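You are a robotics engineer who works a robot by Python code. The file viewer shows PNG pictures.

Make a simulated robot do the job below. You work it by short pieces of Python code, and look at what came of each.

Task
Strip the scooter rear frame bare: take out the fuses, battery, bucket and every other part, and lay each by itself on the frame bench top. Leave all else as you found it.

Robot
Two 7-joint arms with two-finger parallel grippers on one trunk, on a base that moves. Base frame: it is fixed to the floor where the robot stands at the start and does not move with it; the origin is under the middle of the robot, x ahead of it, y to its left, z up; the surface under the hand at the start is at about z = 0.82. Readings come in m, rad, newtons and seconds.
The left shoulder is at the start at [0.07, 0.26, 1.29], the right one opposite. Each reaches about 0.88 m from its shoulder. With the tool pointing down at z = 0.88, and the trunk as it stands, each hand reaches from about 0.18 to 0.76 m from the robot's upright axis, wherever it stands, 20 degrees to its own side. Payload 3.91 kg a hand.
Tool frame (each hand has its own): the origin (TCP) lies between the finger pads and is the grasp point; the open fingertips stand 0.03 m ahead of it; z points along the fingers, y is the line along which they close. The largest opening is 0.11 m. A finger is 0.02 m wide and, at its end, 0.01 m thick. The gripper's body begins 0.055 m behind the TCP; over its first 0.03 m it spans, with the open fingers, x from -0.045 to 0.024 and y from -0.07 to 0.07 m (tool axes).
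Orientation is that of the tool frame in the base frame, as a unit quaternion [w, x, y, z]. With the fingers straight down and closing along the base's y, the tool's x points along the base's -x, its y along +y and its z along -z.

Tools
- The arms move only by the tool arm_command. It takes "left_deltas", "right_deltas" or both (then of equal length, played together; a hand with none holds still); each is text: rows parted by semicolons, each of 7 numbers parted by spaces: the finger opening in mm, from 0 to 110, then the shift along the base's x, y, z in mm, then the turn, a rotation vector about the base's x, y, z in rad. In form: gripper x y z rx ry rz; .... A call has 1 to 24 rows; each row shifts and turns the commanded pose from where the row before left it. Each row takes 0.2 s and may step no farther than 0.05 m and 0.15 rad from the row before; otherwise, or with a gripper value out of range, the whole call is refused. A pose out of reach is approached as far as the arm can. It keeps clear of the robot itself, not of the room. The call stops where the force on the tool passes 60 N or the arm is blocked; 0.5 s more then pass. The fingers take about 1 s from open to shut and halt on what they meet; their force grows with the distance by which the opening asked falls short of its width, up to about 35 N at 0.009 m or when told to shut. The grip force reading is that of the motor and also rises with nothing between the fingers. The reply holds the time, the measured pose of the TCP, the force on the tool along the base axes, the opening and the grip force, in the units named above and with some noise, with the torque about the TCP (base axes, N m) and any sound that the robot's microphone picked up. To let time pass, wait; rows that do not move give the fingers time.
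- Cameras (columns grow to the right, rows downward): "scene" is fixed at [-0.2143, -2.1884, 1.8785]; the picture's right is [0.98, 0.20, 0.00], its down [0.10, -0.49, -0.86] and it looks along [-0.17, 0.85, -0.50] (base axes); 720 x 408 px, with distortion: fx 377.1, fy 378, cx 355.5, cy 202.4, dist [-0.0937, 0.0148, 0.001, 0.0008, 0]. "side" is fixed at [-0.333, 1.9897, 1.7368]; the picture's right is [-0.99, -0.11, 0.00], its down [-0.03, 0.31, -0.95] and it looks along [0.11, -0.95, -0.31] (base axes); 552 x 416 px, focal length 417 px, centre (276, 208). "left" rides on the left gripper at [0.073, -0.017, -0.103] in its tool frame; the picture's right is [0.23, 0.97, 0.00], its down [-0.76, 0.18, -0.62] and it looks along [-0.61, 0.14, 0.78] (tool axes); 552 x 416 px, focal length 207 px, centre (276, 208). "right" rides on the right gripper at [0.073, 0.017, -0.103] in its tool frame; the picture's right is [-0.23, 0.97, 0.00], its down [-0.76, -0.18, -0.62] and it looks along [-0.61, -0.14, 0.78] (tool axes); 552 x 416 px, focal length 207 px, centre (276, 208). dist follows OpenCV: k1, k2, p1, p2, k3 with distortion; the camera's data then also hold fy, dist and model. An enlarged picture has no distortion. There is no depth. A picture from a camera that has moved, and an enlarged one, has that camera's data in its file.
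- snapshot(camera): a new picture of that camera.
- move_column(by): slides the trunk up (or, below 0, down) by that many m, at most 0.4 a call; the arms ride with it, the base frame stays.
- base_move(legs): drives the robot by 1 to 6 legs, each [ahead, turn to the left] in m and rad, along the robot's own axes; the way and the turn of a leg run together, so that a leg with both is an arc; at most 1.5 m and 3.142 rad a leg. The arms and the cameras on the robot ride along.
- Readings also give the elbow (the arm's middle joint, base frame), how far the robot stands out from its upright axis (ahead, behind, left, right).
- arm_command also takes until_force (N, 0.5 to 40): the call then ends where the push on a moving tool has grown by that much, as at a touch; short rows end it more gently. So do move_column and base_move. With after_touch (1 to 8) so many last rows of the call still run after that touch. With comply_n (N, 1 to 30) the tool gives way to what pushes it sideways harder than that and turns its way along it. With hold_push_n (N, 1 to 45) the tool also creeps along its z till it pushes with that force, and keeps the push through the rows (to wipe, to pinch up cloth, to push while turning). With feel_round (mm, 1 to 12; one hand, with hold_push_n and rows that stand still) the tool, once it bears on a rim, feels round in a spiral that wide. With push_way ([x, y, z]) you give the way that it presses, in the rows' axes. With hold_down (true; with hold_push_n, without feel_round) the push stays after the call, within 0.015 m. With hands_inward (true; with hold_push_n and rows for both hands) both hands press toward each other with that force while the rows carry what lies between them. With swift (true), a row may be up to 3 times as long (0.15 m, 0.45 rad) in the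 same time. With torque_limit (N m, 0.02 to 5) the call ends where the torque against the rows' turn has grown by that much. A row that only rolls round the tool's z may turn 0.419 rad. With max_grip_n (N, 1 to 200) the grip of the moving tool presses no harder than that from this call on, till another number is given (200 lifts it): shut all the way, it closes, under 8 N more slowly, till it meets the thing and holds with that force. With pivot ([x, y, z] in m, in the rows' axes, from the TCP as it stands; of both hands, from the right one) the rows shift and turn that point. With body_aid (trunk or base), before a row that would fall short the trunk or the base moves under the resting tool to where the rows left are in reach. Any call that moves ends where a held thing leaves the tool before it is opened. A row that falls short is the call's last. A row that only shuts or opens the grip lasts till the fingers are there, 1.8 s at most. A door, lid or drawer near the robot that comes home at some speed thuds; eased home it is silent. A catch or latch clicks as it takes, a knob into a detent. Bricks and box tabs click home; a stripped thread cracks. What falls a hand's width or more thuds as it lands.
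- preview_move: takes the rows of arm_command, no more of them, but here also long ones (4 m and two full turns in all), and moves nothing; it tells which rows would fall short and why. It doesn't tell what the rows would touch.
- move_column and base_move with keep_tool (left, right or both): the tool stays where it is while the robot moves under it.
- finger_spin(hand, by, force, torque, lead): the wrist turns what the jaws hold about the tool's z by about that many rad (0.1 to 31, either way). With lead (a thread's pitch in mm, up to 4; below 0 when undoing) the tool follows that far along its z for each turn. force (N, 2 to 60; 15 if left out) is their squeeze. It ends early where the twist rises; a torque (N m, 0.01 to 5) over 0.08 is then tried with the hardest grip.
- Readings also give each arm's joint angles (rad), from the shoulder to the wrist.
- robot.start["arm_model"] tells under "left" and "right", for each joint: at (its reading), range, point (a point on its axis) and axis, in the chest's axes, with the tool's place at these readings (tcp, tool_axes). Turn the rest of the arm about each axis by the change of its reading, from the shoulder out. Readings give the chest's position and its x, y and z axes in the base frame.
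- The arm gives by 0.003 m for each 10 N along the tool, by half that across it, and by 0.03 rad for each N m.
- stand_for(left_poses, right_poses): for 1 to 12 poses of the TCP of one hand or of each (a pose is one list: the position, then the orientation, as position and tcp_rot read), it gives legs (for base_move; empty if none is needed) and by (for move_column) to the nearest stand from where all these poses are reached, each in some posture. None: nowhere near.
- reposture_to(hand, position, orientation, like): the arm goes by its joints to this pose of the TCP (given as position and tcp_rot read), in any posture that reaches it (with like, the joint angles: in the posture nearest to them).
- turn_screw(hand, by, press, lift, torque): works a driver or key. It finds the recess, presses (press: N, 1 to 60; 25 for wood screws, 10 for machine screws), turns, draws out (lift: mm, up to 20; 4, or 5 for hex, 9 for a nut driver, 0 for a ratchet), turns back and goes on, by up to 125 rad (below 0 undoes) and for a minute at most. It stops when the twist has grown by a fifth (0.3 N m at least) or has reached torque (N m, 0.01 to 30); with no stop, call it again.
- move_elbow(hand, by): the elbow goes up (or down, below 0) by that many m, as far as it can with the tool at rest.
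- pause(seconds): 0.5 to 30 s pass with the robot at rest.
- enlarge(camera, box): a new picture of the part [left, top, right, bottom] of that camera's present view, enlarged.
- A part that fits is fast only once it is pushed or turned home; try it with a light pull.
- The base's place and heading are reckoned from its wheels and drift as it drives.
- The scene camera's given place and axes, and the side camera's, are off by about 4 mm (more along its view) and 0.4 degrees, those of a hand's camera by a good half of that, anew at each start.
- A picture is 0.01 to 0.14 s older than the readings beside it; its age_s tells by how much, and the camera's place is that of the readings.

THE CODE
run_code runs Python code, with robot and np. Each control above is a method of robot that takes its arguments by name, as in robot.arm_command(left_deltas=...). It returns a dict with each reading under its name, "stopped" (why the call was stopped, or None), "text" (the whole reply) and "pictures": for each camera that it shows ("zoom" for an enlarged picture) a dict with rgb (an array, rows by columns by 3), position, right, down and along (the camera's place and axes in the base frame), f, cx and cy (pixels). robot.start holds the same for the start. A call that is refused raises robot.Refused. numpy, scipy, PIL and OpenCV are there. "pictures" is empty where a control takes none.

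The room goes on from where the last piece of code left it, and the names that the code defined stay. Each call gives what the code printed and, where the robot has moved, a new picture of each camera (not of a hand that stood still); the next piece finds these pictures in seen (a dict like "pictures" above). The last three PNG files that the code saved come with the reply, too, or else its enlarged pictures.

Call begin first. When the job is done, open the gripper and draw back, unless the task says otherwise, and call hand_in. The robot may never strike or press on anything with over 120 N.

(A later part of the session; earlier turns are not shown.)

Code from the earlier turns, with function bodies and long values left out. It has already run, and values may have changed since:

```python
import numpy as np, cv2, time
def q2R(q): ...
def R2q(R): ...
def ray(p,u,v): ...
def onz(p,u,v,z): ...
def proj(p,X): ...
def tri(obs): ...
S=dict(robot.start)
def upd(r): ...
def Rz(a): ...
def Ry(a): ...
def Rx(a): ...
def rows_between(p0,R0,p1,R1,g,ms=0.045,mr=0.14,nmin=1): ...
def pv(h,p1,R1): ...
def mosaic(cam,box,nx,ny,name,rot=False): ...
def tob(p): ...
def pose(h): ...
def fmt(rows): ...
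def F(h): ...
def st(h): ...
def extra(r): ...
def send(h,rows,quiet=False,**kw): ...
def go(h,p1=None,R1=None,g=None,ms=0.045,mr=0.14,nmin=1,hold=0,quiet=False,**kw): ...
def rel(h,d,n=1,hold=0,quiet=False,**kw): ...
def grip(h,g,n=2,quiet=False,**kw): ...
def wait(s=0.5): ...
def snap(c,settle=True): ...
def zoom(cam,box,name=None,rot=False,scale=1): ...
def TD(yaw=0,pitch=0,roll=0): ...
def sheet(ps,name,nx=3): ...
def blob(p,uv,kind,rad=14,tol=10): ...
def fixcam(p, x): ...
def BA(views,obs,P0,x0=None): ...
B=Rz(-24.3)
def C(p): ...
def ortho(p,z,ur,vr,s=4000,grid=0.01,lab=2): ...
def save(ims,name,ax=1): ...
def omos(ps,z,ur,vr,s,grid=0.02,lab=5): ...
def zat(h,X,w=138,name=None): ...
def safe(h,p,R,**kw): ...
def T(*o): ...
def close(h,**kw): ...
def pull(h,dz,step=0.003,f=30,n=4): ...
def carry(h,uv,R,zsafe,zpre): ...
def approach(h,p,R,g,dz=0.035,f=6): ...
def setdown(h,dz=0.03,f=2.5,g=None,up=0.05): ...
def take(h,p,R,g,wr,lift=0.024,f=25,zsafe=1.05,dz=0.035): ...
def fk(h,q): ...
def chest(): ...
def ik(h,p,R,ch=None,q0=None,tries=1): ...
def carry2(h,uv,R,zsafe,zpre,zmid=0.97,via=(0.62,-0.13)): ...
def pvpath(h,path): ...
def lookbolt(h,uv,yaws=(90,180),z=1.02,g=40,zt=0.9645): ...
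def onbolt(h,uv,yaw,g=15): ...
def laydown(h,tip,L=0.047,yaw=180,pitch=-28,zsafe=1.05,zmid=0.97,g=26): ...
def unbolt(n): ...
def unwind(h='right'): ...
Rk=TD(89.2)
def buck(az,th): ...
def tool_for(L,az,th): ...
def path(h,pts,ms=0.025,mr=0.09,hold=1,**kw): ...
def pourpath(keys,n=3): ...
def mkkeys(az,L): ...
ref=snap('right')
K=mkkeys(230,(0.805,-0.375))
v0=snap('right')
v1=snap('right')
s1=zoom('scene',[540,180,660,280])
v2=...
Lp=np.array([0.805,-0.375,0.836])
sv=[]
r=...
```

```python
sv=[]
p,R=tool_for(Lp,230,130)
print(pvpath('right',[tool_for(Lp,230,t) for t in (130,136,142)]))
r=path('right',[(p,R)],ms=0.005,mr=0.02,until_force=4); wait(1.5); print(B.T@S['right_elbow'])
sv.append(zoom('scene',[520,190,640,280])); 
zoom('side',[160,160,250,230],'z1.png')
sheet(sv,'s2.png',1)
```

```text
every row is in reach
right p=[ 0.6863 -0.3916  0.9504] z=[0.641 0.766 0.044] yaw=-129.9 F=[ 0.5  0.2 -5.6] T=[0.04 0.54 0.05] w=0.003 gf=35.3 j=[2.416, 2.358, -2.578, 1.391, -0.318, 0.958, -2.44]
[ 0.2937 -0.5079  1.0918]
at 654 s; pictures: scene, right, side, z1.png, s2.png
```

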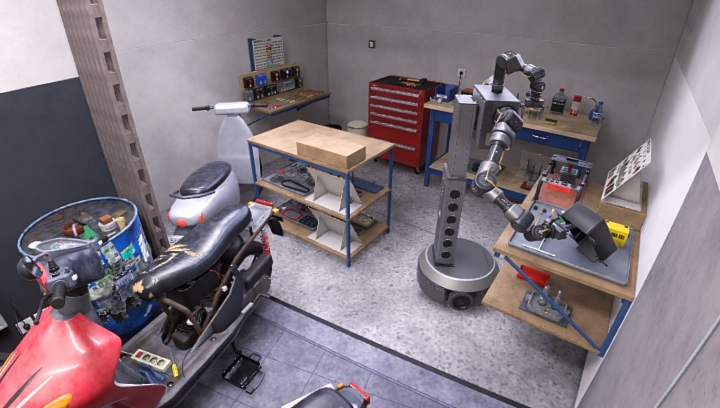

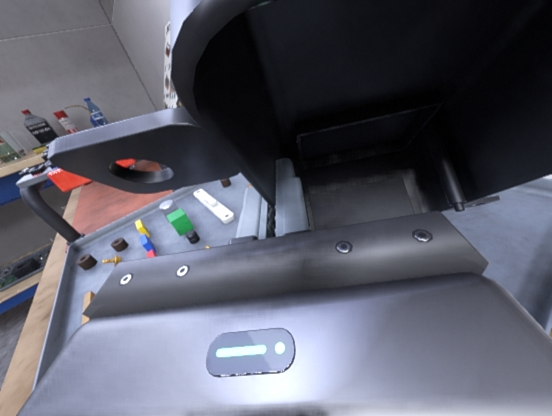

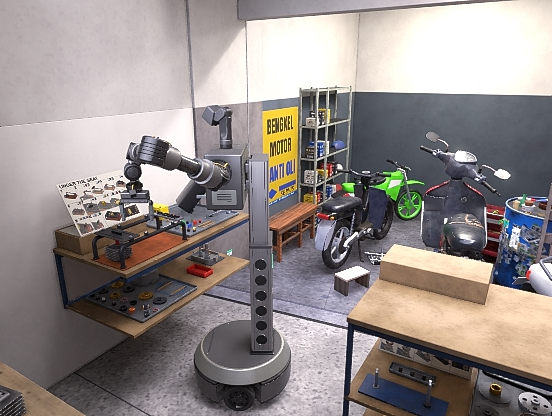

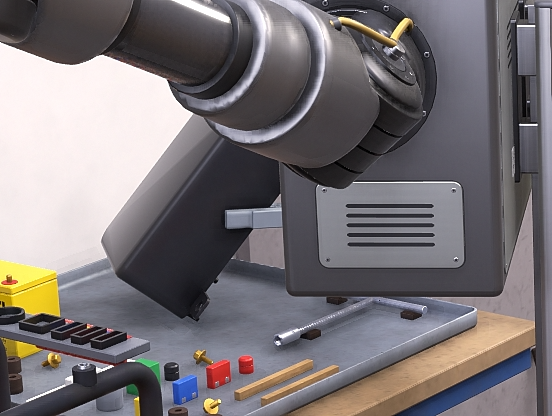

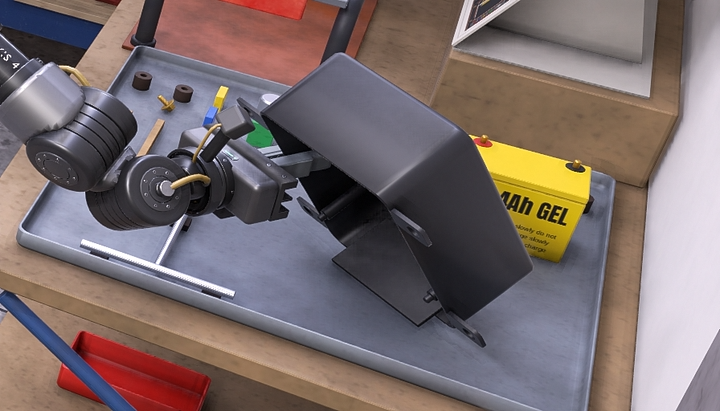

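```python
d=np.array([np.cos(np.radians(230)),np.sin(np.radians(230)),0])
La=Lp-0.035*d; Lb=Lp-0.058*d+[0,0,0.03]; Lc=Lp-0.058*d+[0,0,0.06]
print(pvpath('right',[tool_for(L,230,130) for L in (La,Lb,Lc)]))
r=path('right',[tool_for(La,230,130)],ms=0.004,until_force=5); s1=zoom('scene',[540,190,660,280])
if not r['stopped']:
    r=path('right',[tool_for(Lb,230,130),tool_for(Lc,230,130)],ms=0.004,until_force=5); wait(0.5); s2=zoom('scene',[540,190,660,280])
    sheet([s1,s2],'s2.png',2)
```

```text
every row is in reach
right p=[ 0.7081 -0.3647  0.9505] z=[0.64  0.767 0.04 ] yaw=-129.9 F=[ 1.   0.8 -5.2] T=[ 0.07  0.56 -0.02] w=0.003 gf=34.8 j=[2.525, 2.377, -2.576, 1.398, -0.442, 0.874, -2.513]
right p=[ 0.7259 -0.3463  1.0116] z=[0.642 0.766 0.04 ] yaw=-129.9 F=[ 0.1  0.4 -5.8] T=[0.08 0.53 0.03] w=0.003 gf=35.2 j=[2.505, 2.37, -2.443, 1.581, -0.476, 0.717, -2.398]
at 661 s; pictures: scene, right, side, s2.png
```

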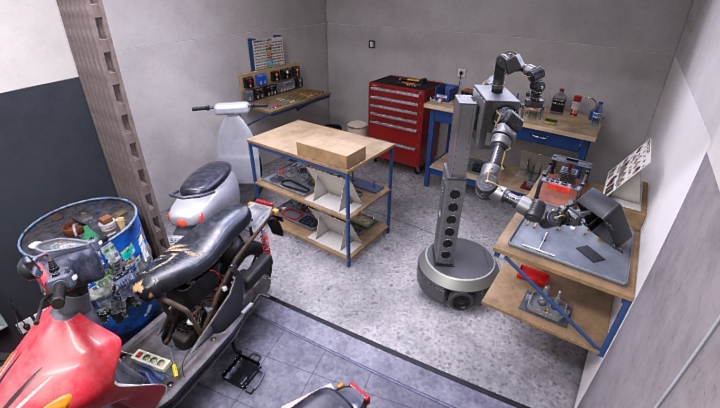

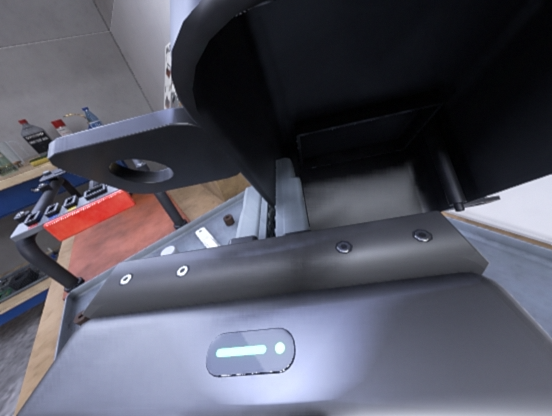

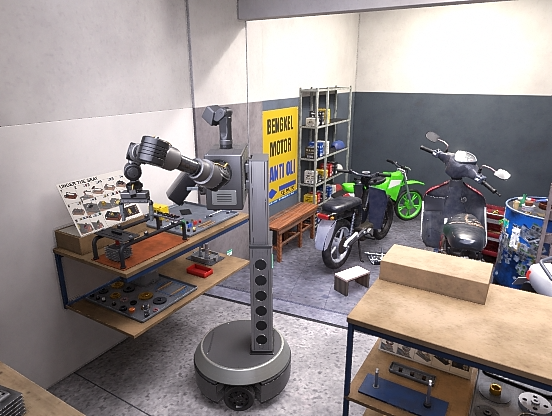

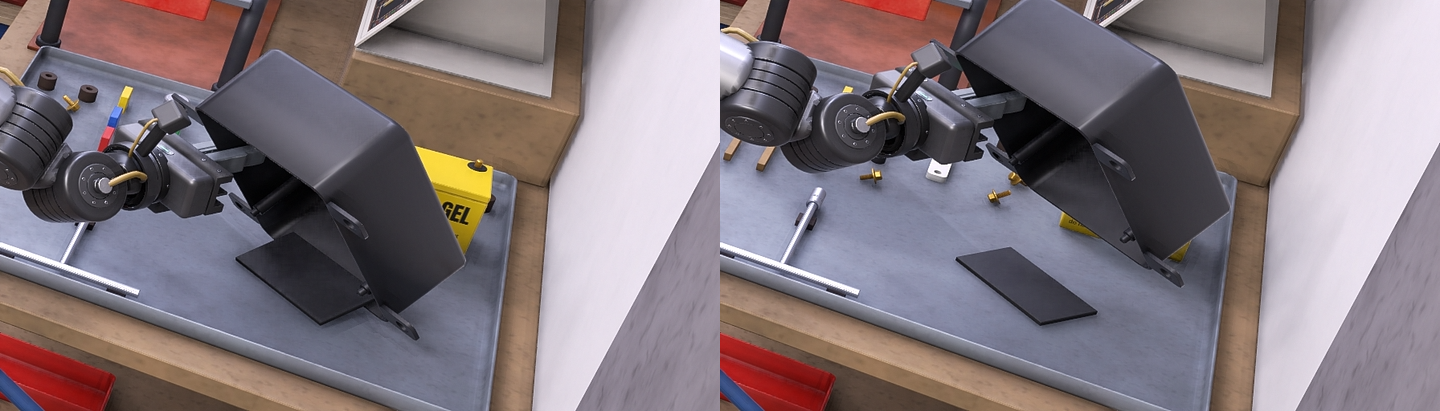

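```python
def LM(M,az,th): return (np.array(M)+0.124*buck(az,th)[:,0],az,th)
K2=[(Lc,230,130),((0.81,-0.37,0.91),230,105),((0.77,-0.42,0.93),230,70),((0.74,-0.44,0.97),225,40),LM((0.72,-0.29,1.05),190,18),LM((0.64,-0.14,1.085),140,3),LM((0.575,0.06,1.085),89.2,0),LM((0.573,0.1915,1.085),89.2,0)]
print(pvpath('right',pourpath(K2,1)))
print(pvpath('right',pourpath(K2[:5],3)))
r=path('right',pourpath(K2[:4],3),ms=0.015,mr=0.06)
print(pvpath('right',pourpath(K2[3:],2)))
```

```text
every row is in reach
every row is in reach
right p=[ 0.7629 -0.303   1.0589] z=[ 0.034  0.035 -0.999] yaw=-135.2 F=[-0.9  0.6 -4.8] T=[ 0.24  0.35 -0.03] w=0.003 gf=35.3 j=[2.058, 1.323, -2.087, 1.637, -1.471, 0.112, -1.543]
every row is in reach
at 669 s; pictures: scene, right, side
```

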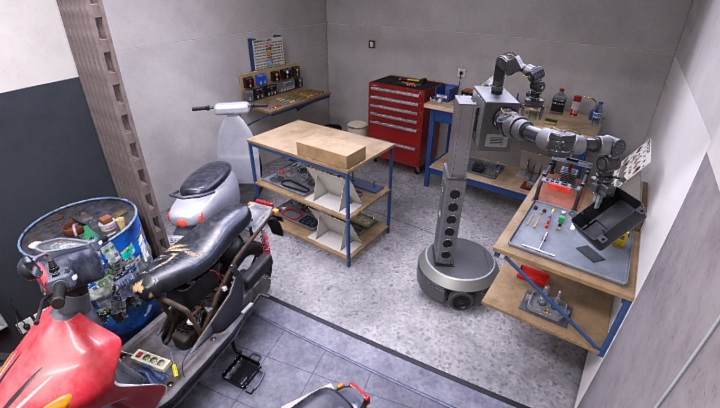

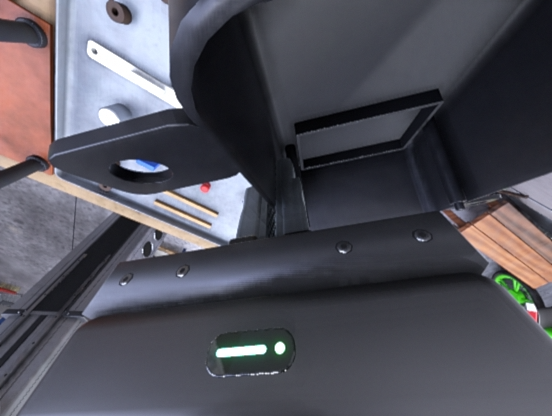

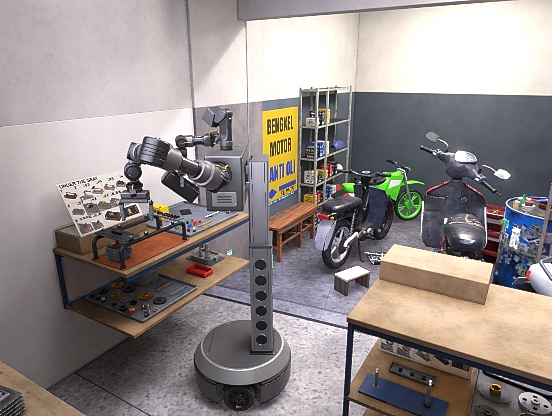

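```python
r=path('right',pourpath(K2[3:],3),ms=0.02,mr=0.08); wait(0.5)
p,R=tool_for(*LM((0.573,0.1915,1.055),89.2,0)); go('right',p,R,ms=0.01,hold=1); wait(0.7)
s1=zoom('scene',[520,125,620,205]); s2=zoom('side',[100,180,200,255])
save(s1['rgb'],'z1.png'); save(s2['rgb'],'z2.png')
```

```text
right p=[0.6537 0.1716 1.0785] z=[ 0.013  0.611 -0.791] yaw=89.2 F=[ 0.1  0.4 -5.9] T=[-0.14 -0.46  0.  ] w=0.003 gf=35.3 j=[1.677, 0.679, -1.749, 1.909, -0.792, -0.084, 1.742]
right p=[0.6529 0.1688 1.0478] z=[ 0.008  0.615 -0.789] yaw=89.2 F=[ 0.5 -0.8 -5.6] T=[-0.1  -0.43 -0.02] w=0.003 gf=35.0 j=[1.611, 0.686, -1.759, 1.899, -0.75, -0.122, 1.689]
at 683 s; pictures: scene, right, side, z1.png, z2.png
```

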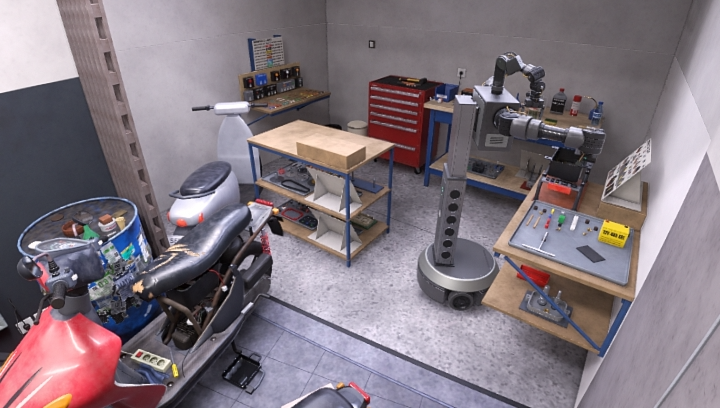

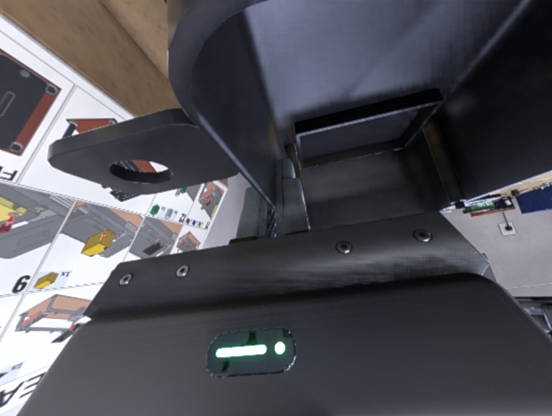

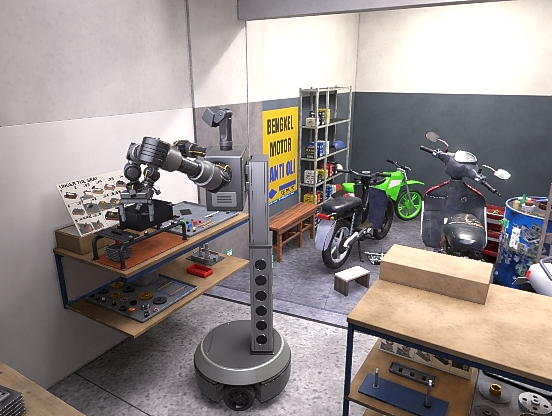

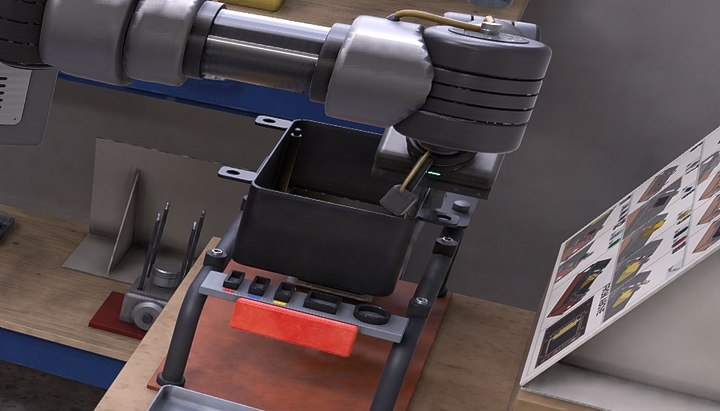

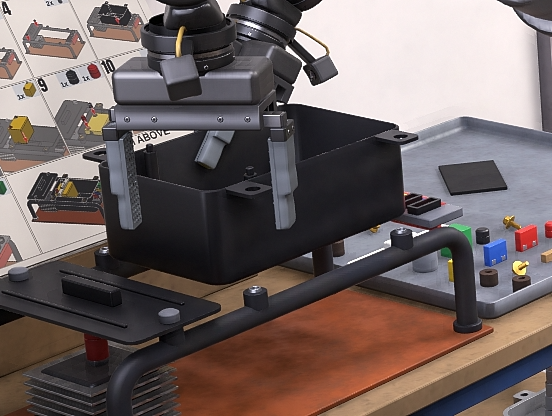

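```python
a=T((s1,235,173),(s2,400,138)); b=T((s1,215,254),(s2,402,232)); print(a-b)
p,R=tool_for(*LM((0.573,0.1915,0.955),89.2,0))
r=go('right',p,R,ms=0.0045,until_force=3.5); wait(0.5); print(st('right'))
s1=zoom('scene',[520,125,620,205],'z1.png'); s2=zoom('side',[100,180,200,255],'z2.png')
```

```text
[0.4689 0.1064 1.0546] [0.2 0.2]
[0.4728 0.1086 0.9551] [1.7 1.7]
[-0.0039 -0.0023  0.0995]
  >> stopped in row 22 (right hand): the force on the tool changed by as much as was asked; the commanded pose now lies on the row's line, as far along as the tool got
STOPPED stopped in row 22 (right hand): the force on the tool changed by as much as was asked; the commanded pose now lies on the row's line, as far along as the tool got
right p=[0.6518 0.1678 0.9548] z=[ 0.002  0.612 -0.791] yaw=89.5 F=[ 0.7 -0.6 -4.7] T=[-0.08 -0.43  0.02] w=0.003 gf=34.5 j=[1.447, 0.658, -1.843, 1.798, -0.583, -0.185, 1.532]
right p=[0.6514 0.1675 0.9554] z=[ 0.005  0.606 -0.795] yaw=89.3 F=[-0.  -0.1 -4.9] T=[-0.03 -0.31 -0.01] w=0.003 gf=35.0 j=[1.45, 0.654, -1.843, 1.798, -0.592, -0.187, 1.539]
at 688 s; pictures: scene, right, side, z1.png, z2.png
```

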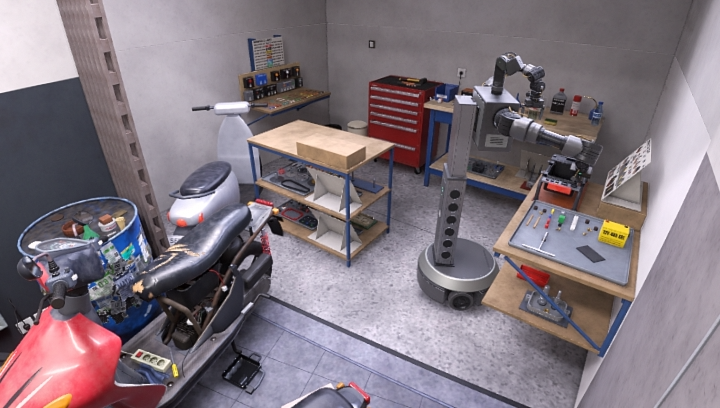

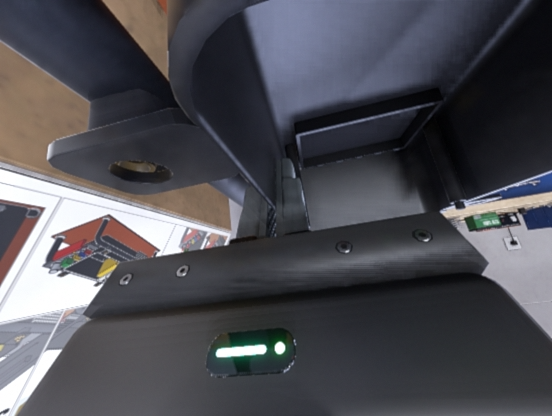

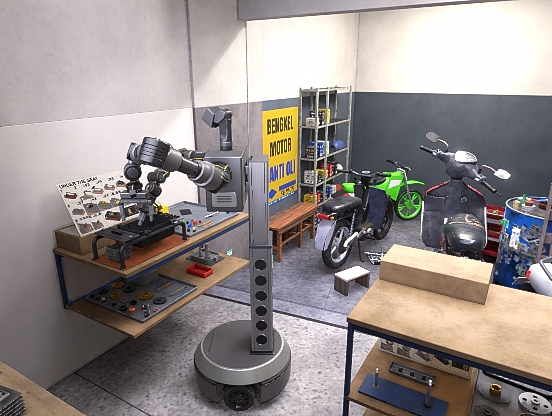

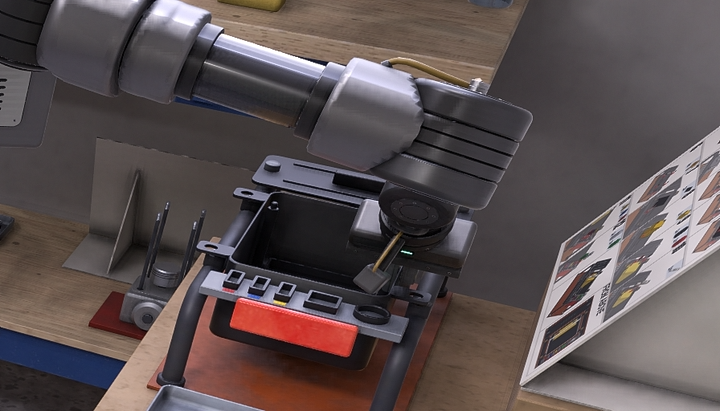

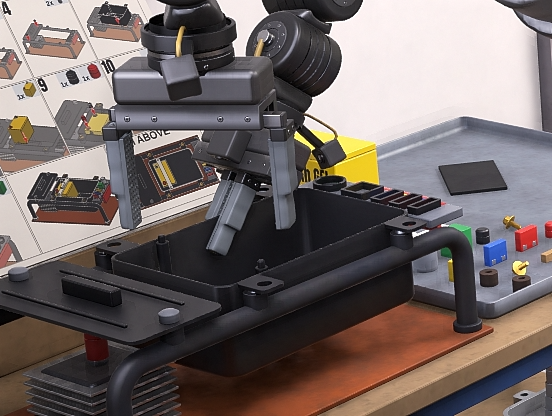

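```python
rel('right',[0,0,-0.001],hold=1)
grip('right',8,3); wait(0.5)
r=rel('right',[0,0,0.04],n=10,until_force=4)
assert not r['stopped']
rel('right',[0,0,0.05],quiet=True)
safe('right',[0.64,0.0,1.07],TD(120),g=100,quiet=True)
safe('right',[0.72,-0.25,1.0],TD(180),quiet=True)
safe('right',[0.78,-0.36,0.96],TD(180),quiet=True); wait(1)
m1=snap('right')
safe('right',[0.81,-0.35,0.96],TD(140),quiet=True); wait(1)
m2=snap('right')
save([ortho(p,0.827,(0.73,0.90),(-0.45,-0.27),3500) for p in (m1,m2)],'o1.png')
```

```text
right p=[0.653  0.1681 0.9547] z=[ 0.004  0.612 -0.791] yaw=89.4 F=[-0.3  0.1 -2.7] T=[ 0.23 -0.24  0.14] w=0.003 gf=35.4 j=[1.445, 0.656, -1.841, 1.794, -0.583, -0.185, 1.531]
right p=[0.652  0.1681 0.9544] z=[ 0.014  0.604 -0.797] yaw=88.9 F=[-0.5 -1.3  0.1] T=[ 0.03 -0.03 -0.02] w=0.0078 gf=0.0 j=[1.447, 0.653, -1.843, 1.799, -0.59, -0.201, 1.541]
right p=[0.6509 0.1683 0.9938] z=[ 0.014  0.604 -0.797] yaw=88.9 F=[ 0.2  0.1 -0.1] T=[ 0.02 -0.   -0.01] w=0.0078 gf=0.1 j=[1.515, 0.668, -1.805, 1.854, -0.668, -0.18, 1.613]
at 704 s; pictures: scene, right, side, o1.png
```

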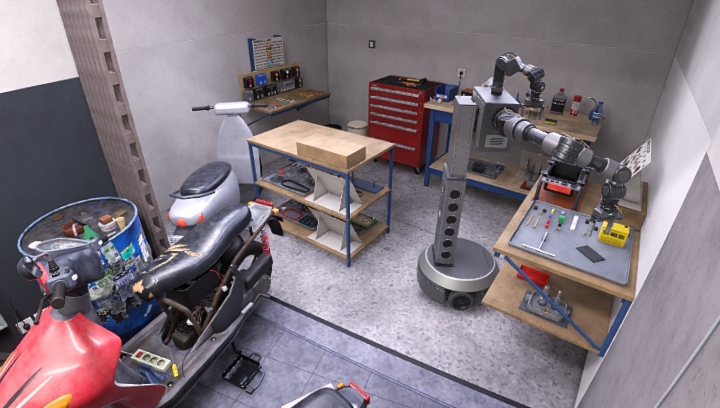

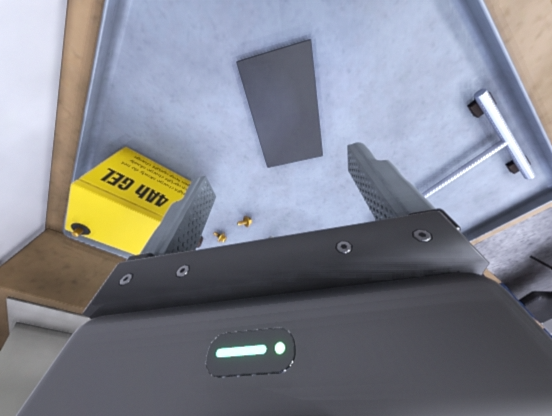

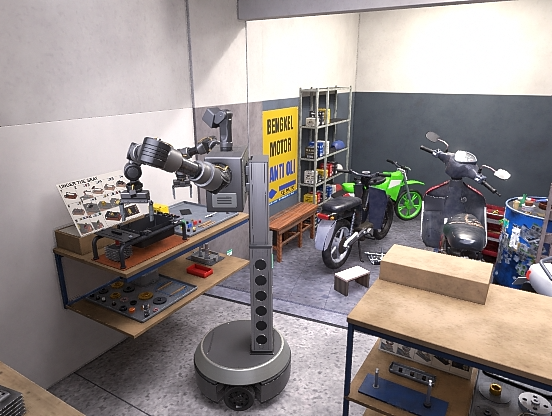

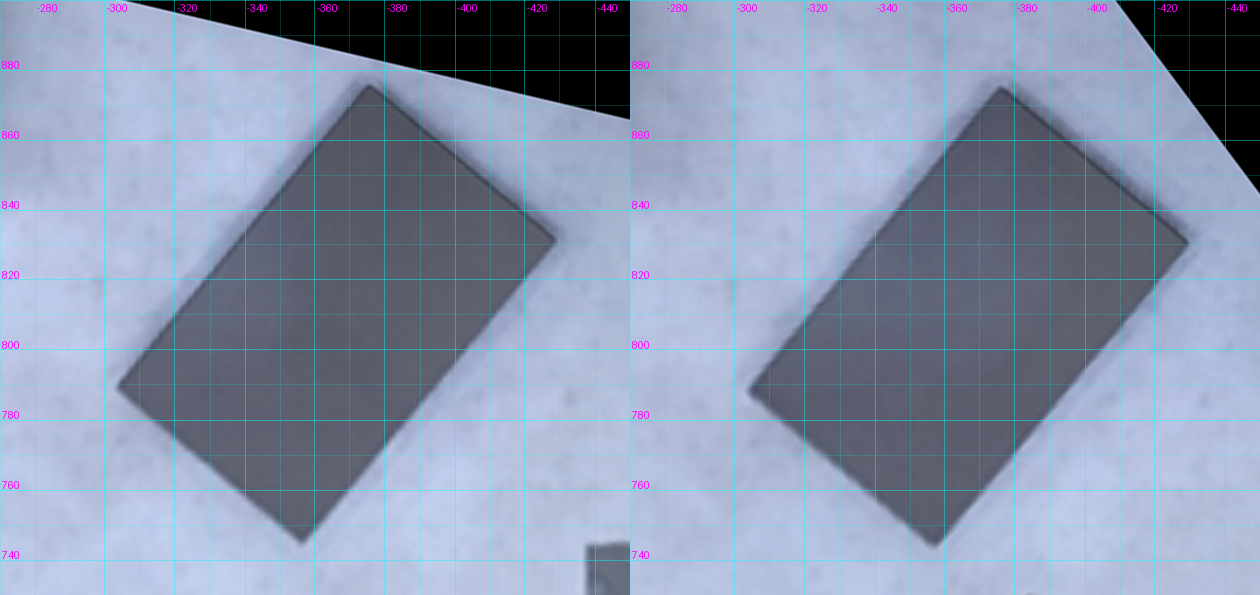

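```python
Rp=TD(140.3)
print(pvpath('right',[([0.81,-0.366,0.853],Rp),([0.81,-0.366,0.92],Rp),([0.66,-0.38,0.92],TD(110)),([0.532,-0.39,0.92],TD(89.2)),([0.532,-0.39,0.853],TD(89.2))]))
safe('right',[0.81,-0.366,0.885],Rp,g=86,quiet=True); wait(1)
go('right',[0.81,-0.366,0.866],Rp,ms=0.006,hold=1); wait(0.5)
r=send('right',[[86,0,0,-1,0,0,0]]*20,until_force=3); wait(0.7); print(st('right'))
close('right')
pull('right',0.012,f=15)
zat('right',[0.81,-0.366,0.835],300,'z1.png');
```

```text
every row is in reach
right p=[ 0.8106 -0.3628  0.8656] z=[ 0.002  0.002 -1.   ] yaw=140.3 F=[ 0.2 -0.6  0. ] T=[ 0.02 -0.02  0.  ] w=0.0856 gf=0.1 j=[1.478, 1.145, -2.15, 1.094, -0.946, 0.251, -0.319]
  >> stopped in row 16 (right hand): the force on the tool changed by as much as was asked; the commanded pose now lies on the row's line, as far along as the tool got
STOPPED stopped in row 16 (right hand): the force on the tool changed by as much as was asked; the commanded pose now lies on the row's line, as far along as the tool got
right p=[ 0.812  -0.3624  0.8543] z=[ 0.002 -0.    -1.   ] yaw=140.3 F=[-0.3  0.1 -0.1] T=[-0.03  0.03 -0.01] w=0.0856 gf=0.0 j=[1.442, 1.126, -2.145, 1.068, -0.92, 0.262, -0.314]
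right p=[ 0.812  -0.3624  0.8543] z=[ 0.002 -0.    -1.   ] yaw=140.3 F=[-0.3 -0.3  0.5] T=[ 0.01  0.05 -0.01] w=0.0856 gf=0.1 j=[1.442, 1.126, -2.145, 1.068, -0.918, 0.262, -0.314]
right p=[ 0.812  -0.3627  0.8543] z=[ 0.002 -0.    -1.   ] yaw=140.2 F=[-1.1 -0.7  0.1] T=[-0.01 -0.03  0.03] w=0.0689 gf=34.9 j=[1.442, 1.126, -2.145, 1.066, -0.92, 0.264, -0.314]
right p=[ 0.8125 -0.3633  0.8662] z=[ 0.002 -0.    -1.   ] yaw=140.3 F=[ 0.  -0.5 -0.3] T=[ 0.   -0.01  0.  ] w=0.0689 gf=35.2 j=[1.473, 1.141, -2.142, 1.091, -0.951, 0.25, -0.319]
at 715 s; pictures: scene, right, side, z1.png
```

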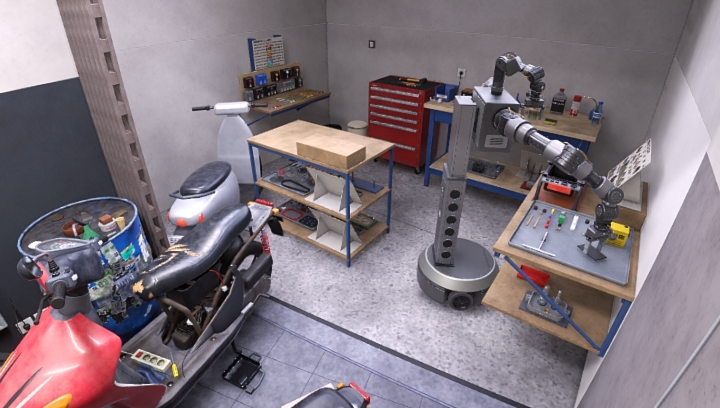

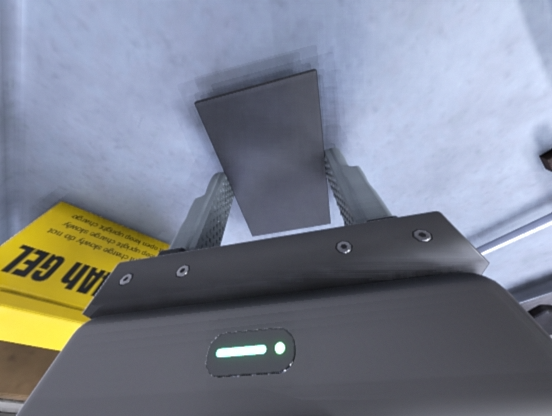

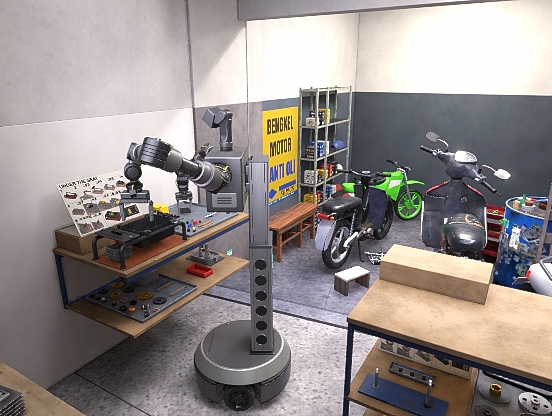

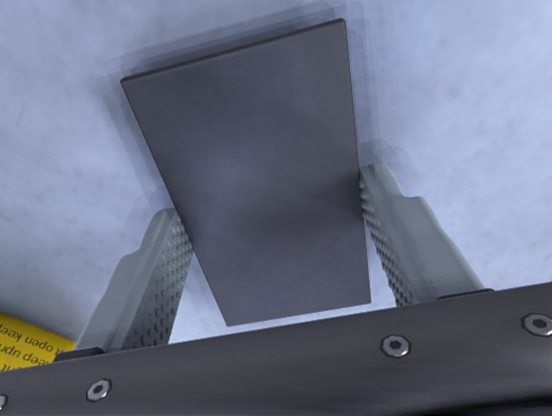

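```python
path('right',[([0.81,-0.366,0.905],Rp),([0.66,-0.38,0.905],TD(110)),([0.532,-0.39,0.90],TD(89.2))],ms=0.02,mr=0.08); wait(1)
m3=snap('right')
save([ortho(m3,z,(0.44,0.66),(-0.53,-0.27),2800) for z in (0.823,0.845,0.874)],'o1.png')
```

```text
right p=[ 0.53   -0.3891  0.899 ] z=[-0.001  0.006 -1.   ] yaw=89.2 F=[-0.6  0.7 -1. ] T=[ 0.04 -0.02 -0.05] w=0.0689 gf=35.3 j=[1.515, 1.854, -2.072, 2.199, -1.093, -0.297, 0.798]
at 721 s; pictures: scene, right, side
```

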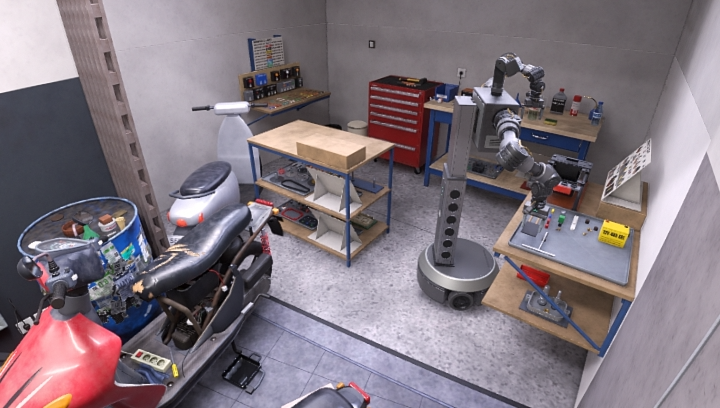

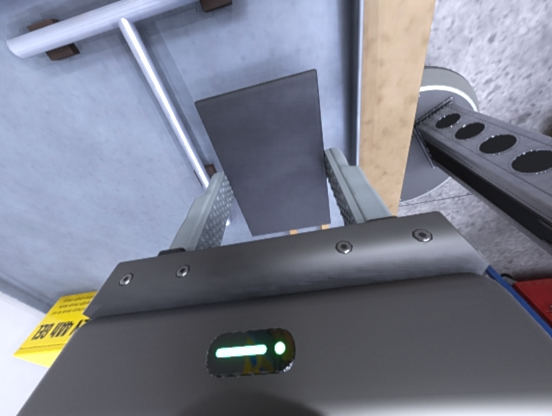

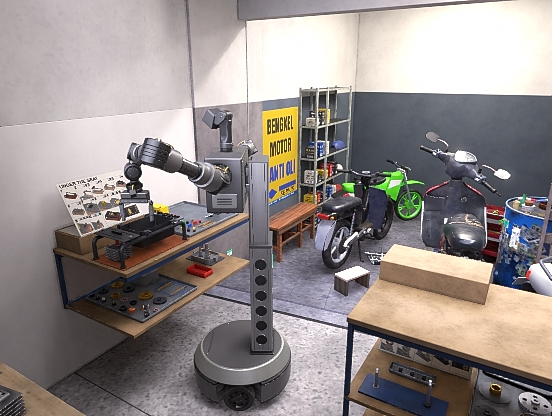

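View /workdir/runs/start0/o1.png

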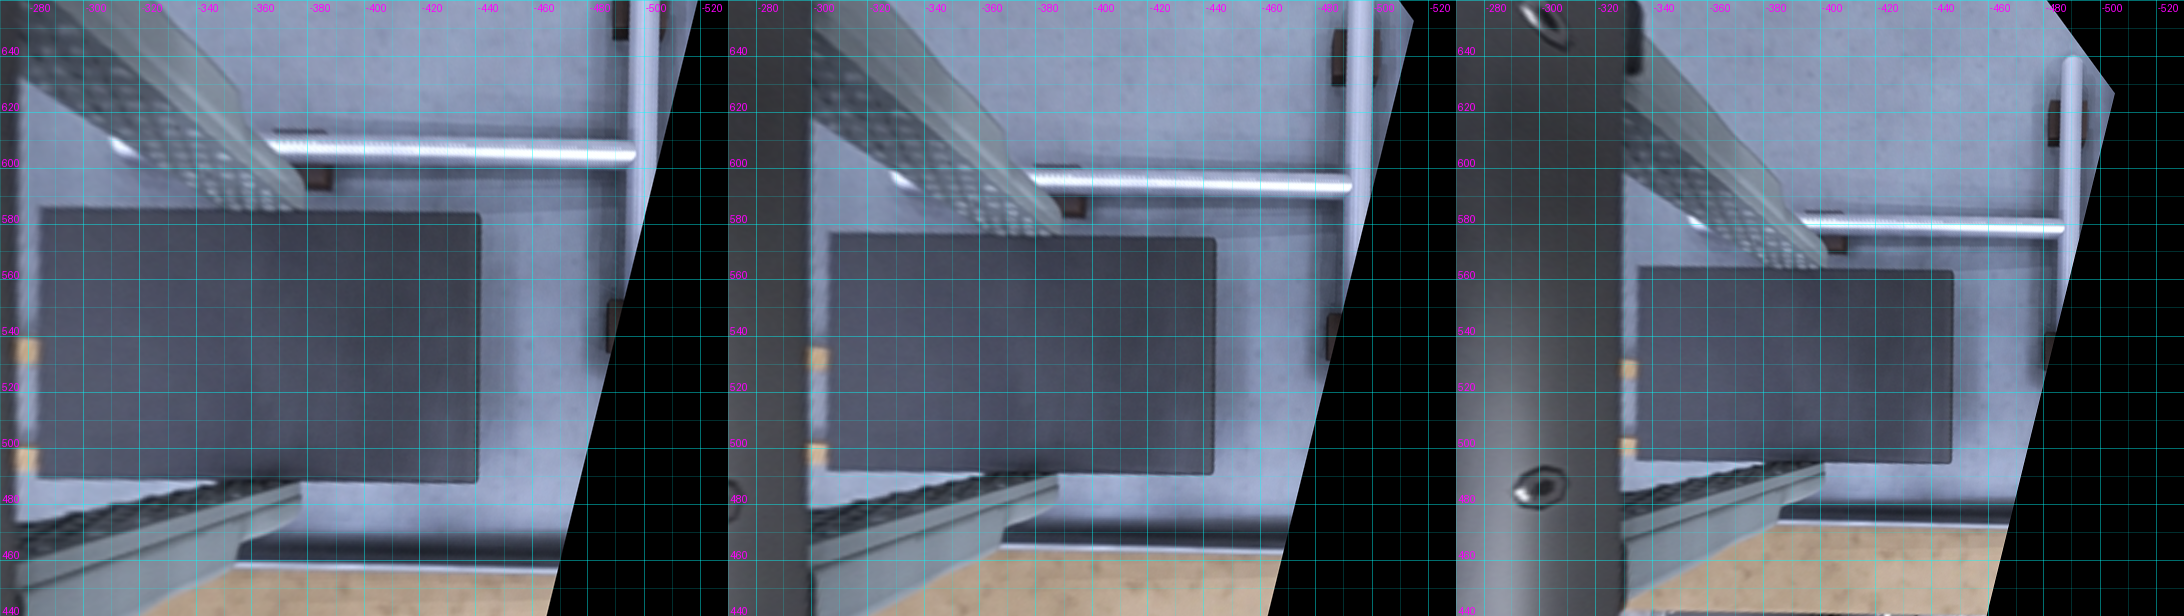

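```python
go('right',[0.528,-0.39,0.87],TD(89.2),ms=0.005,until_force=3); wait(0.5)
setdown('right',dz=0.024,g=75,up=0.06)
m4=snap('right')
safe('right',[0.66,-0.25,1.0],TD(90),quiet=True)
safe('right',[0.66,-0.08,1.05],TD(90),quiet=True,g=11)
safe('right',[0.653,0.19,1.04],Rk,quiet=True); wait(0.5)
go('right',[0.653,0.19,1.0],Rk,hold=1); wait(1)
k3=snap('right')
save([m4['rgb'],k3['rgb']],'s.png')
save(ortho(k3,0.959,(0.61,0.71),(0.06,0.22),6000,grid=0.002,lab=5),'o1.png')
```

```text
right p=[ 0.5299 -0.3915  0.8703] z=[ 0.001  0.004 -1.   ] yaw=89.4 F=[ 0.3 -0.3 -1.3] T=[ 0.01  0.   -0.01] w=0.0689 gf=35.5 j=[1.491, 1.806, -2.18, 2.138, -0.951, -0.326, 0.747]
  >> stopped in row 10 (right hand): the force on the tool changed by as much as was asked; the commanded pose now lies on the row's line, as far along as the tool got
STOPPED stopped in row 10 (right hand): the force on the tool changed by as much as was asked; the commanded pose now lies on the row's line, as far along as the tool got
right p=[ 0.5294 -0.3914  0.8544] z=[-0.001  0.006 -1.   ] yaw=89.4 F=[ 0.2  0.7 -0.6] T=[ 0.   -0.01  0.  ] w=0.0689 gf=35.1 j=[1.281, 1.766, -2.063, 2.128, -0.848, -0.325, 0.75]
right p=[ 0.5294 -0.3924  0.9152] z=[-0.001  0.006 -1.   ] yaw=89.4 F=[ 0.4 -0.4 -0.6] T=[-0.05 -0.02 -0.02] w=0.0747 gf=0.2 j=[1.304, 1.859, -1.869, 2.231, -1.068, -0.262, 0.819]
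right p=[0.6515 0.1891 1.0002] z=[ 0.002  0.003 -1.   ] yaw=89.2 F=[-0.5 -0.9  0. ] T=[-0.01 -0.02 -0.01] w=0.011 gf=0.0 j=[1.747, 0.166, -2.009, 1.419, -1.187, 0.23, 1.791]
at 737 s; pictures: scene, right, side, s.png, o1.png
```

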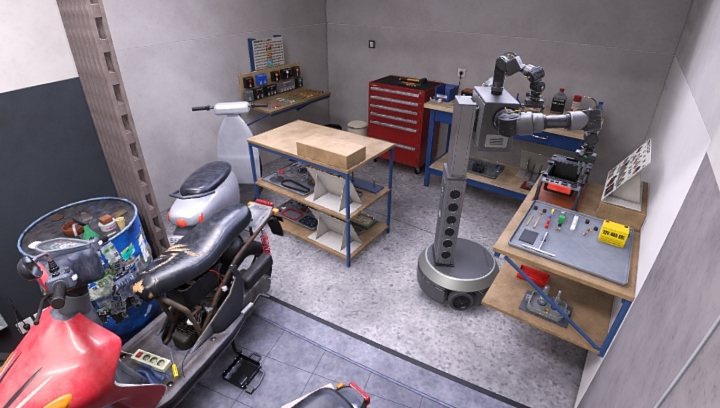

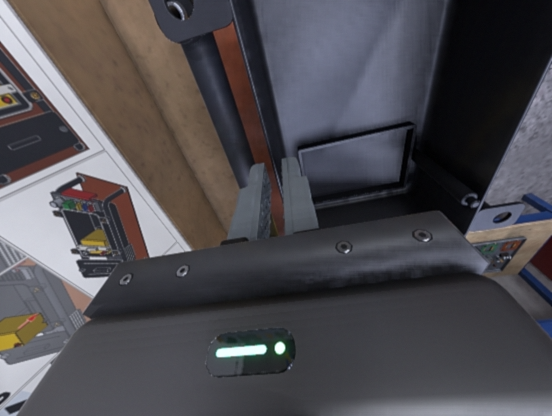

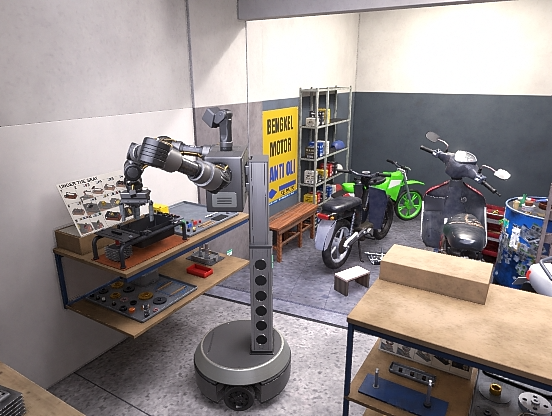

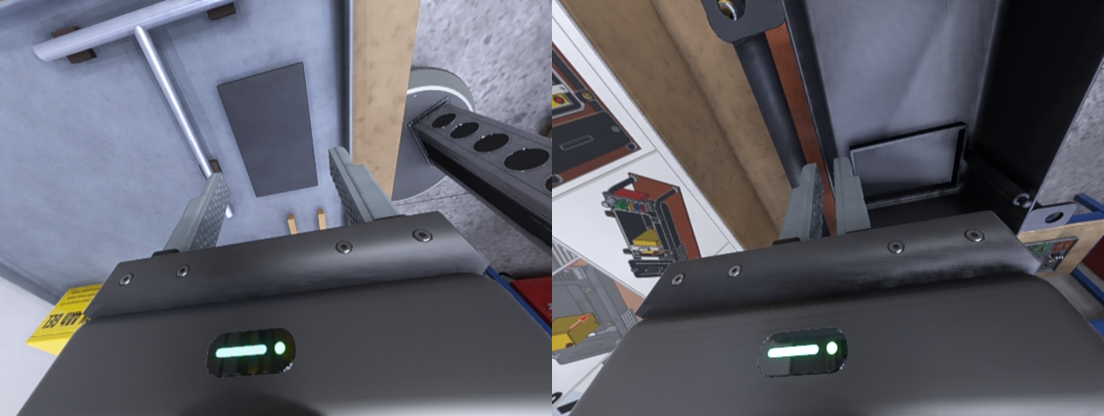

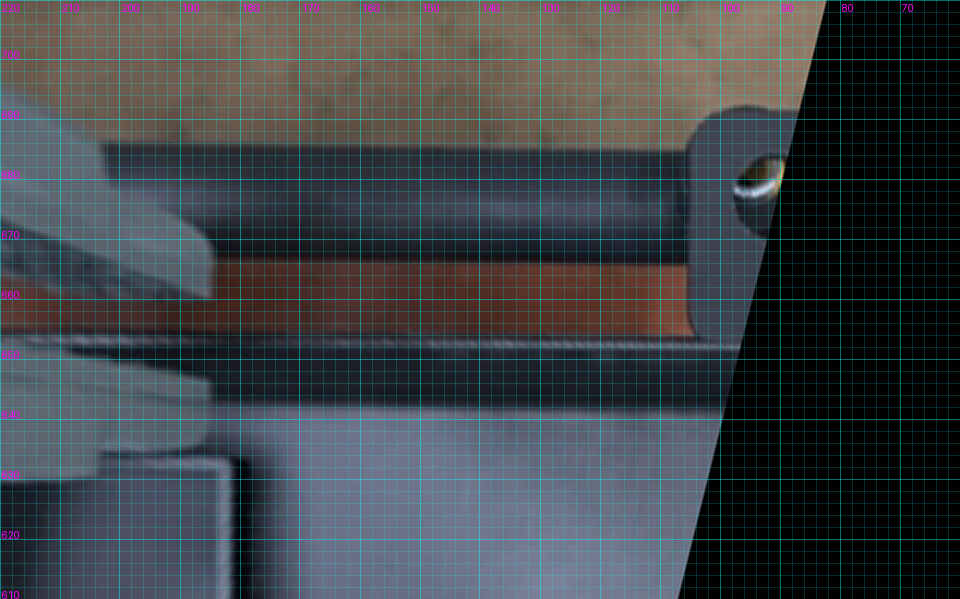

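```python
go('right',[0.6525,0.191,0.997],Rk,g=9,hold=1); wait(0.7)
r=go('right',[0.6525,0.191,0.963],Rk,ms=0.003,until_force=3); wait(0.5)
assert pose('right')[0][2]<0.968
close('right')
r=pull('right',0.016,step=0.002,f=15); assert not r['stopped']
r=go('right',[0.6555,0.192,1.09],Rk,ms=0.01,until_force=6); assert not r['stopped']
PP=[([0.70,-0.15,1.09],TD(130)),([0.73,-0.30,1.05],TD(200)),([0.74,-0.38,1.02],TD(269.2)),([0.78,-0.381,0.96],TD(269.2))]
print(pvpath('right',PP+[([0.795,-0.381,0.915],TD(269.2))]))
```

```text
right p=[0.6534 0.1901 0.9976] z=[-0.001 -0.002 -1.   ] yaw=89.3 F=[-0.8 -0.   0.5] T=[-0.02 -0.01 -0.03] w=0.0083 gf=0.0 j=[1.742, 0.159, -2.012, 1.401, -1.189, 0.234, 1.78]
right p=[0.6532 0.1893 0.9629] z=[-0.001 -0.002 -1.   ] yaw=89.3 F=[ 0.6  0.5 -0.1] T=[-0.    0.01  0.01] w=0.0083 gf=0.1 j=[1.693, 0.143, -2.053, 1.374, -1.136, 0.208, 1.777]
right p=[0.653  0.1896 0.9627] z=[-0.001 -0.002 -1.   ] yaw=89.4 F=[ 0.  -0.3 -0.4] T=[ 0.   -0.03  0.07] w=0.0032 gf=34.8 j=[1.693, 0.141, -2.053, 1.372, -1.136, 0.208, 1.775]
right p=[0.6552 0.1911 0.9679] z=[ 0.013 -0.002 -1.   ] yaw=89.3 F=[-0.1  0.8 -5. ] T=[ 0.01 -0.43 -0.01] w=0.0032 gf=34.9 j=[1.703, 0.143, -2.049, 1.384, -1.147, 0.201, 1.784]
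right p=[0.6528 0.1909 0.98  ] z=[ 0.  0. -1.] yaw=89.2 F=[-0.4  0.9 -5.3] T=[-0.01 -0.46  0.02] w=0.0032 gf=34.8 j=[1.719, 0.152, -2.035, 1.393, -1.159, 0.22, 1.782]
right p=[0.6561 0.1911 1.0891] z=[ 0.001  0.002 -1.   ] yaw=89.2 F=[-0.3 -0.7 -5.6] T=[ 0.   -0.42  0.  ] w=0.0032 gf=35.1 j=[1.929, 0.157, -2.018, 1.433, -1.232, 0.401, 1.796]
every row is in reach
at 752 s; pictures: scene, right, side
```

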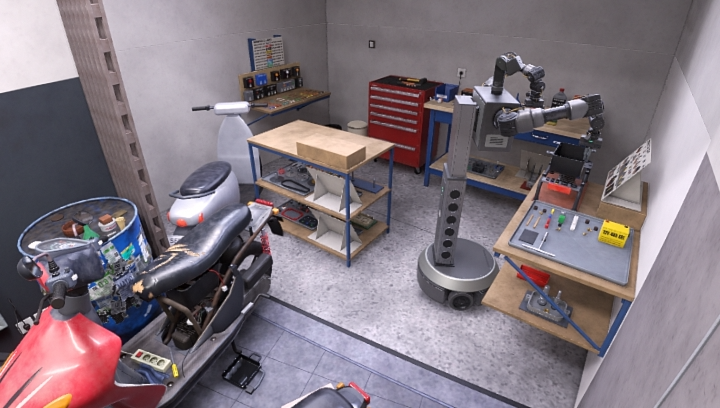

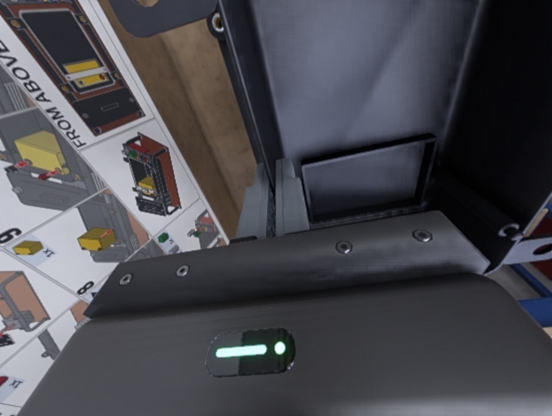

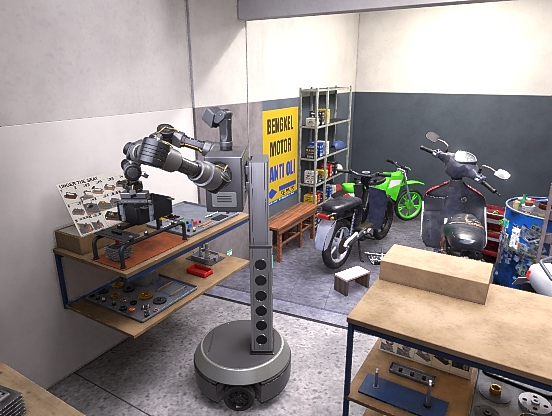

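```python
path('right',PP); wait(0.5)
r=go('right',[0.795,-0.380,0.95],TD(269.2),ms=0.004,until_force=3); wait(0.5)
zoom('scene',[545,190,665,290],'z1.png');
```

```text
right p=[ 0.7792 -0.3802  0.9608] z=[ 0.001 -0.003 -1.   ] yaw=-90.9 F=[-1.   0.1 -5. ] T=[ 0.05  0.45 -0.01] w=0.0032 gf=35.0 j=[1.819, 1.339, -2.168, 1.365, -1.234, 0.124, -2.576]
right p=[ 0.7944 -0.3798  0.9514] z=[ 0.005  0.004 -1.   ] yaw=-90.9 F=[ 0.3  0.3 -5.2] T=[-0.03  0.43 -0.01] w=0.0032 gf=35.0 j=[1.766, 1.292, -2.175, 1.279, -1.18, 0.168, -2.602]
at 766 s; pictures: scene, right, side, z1.png
```

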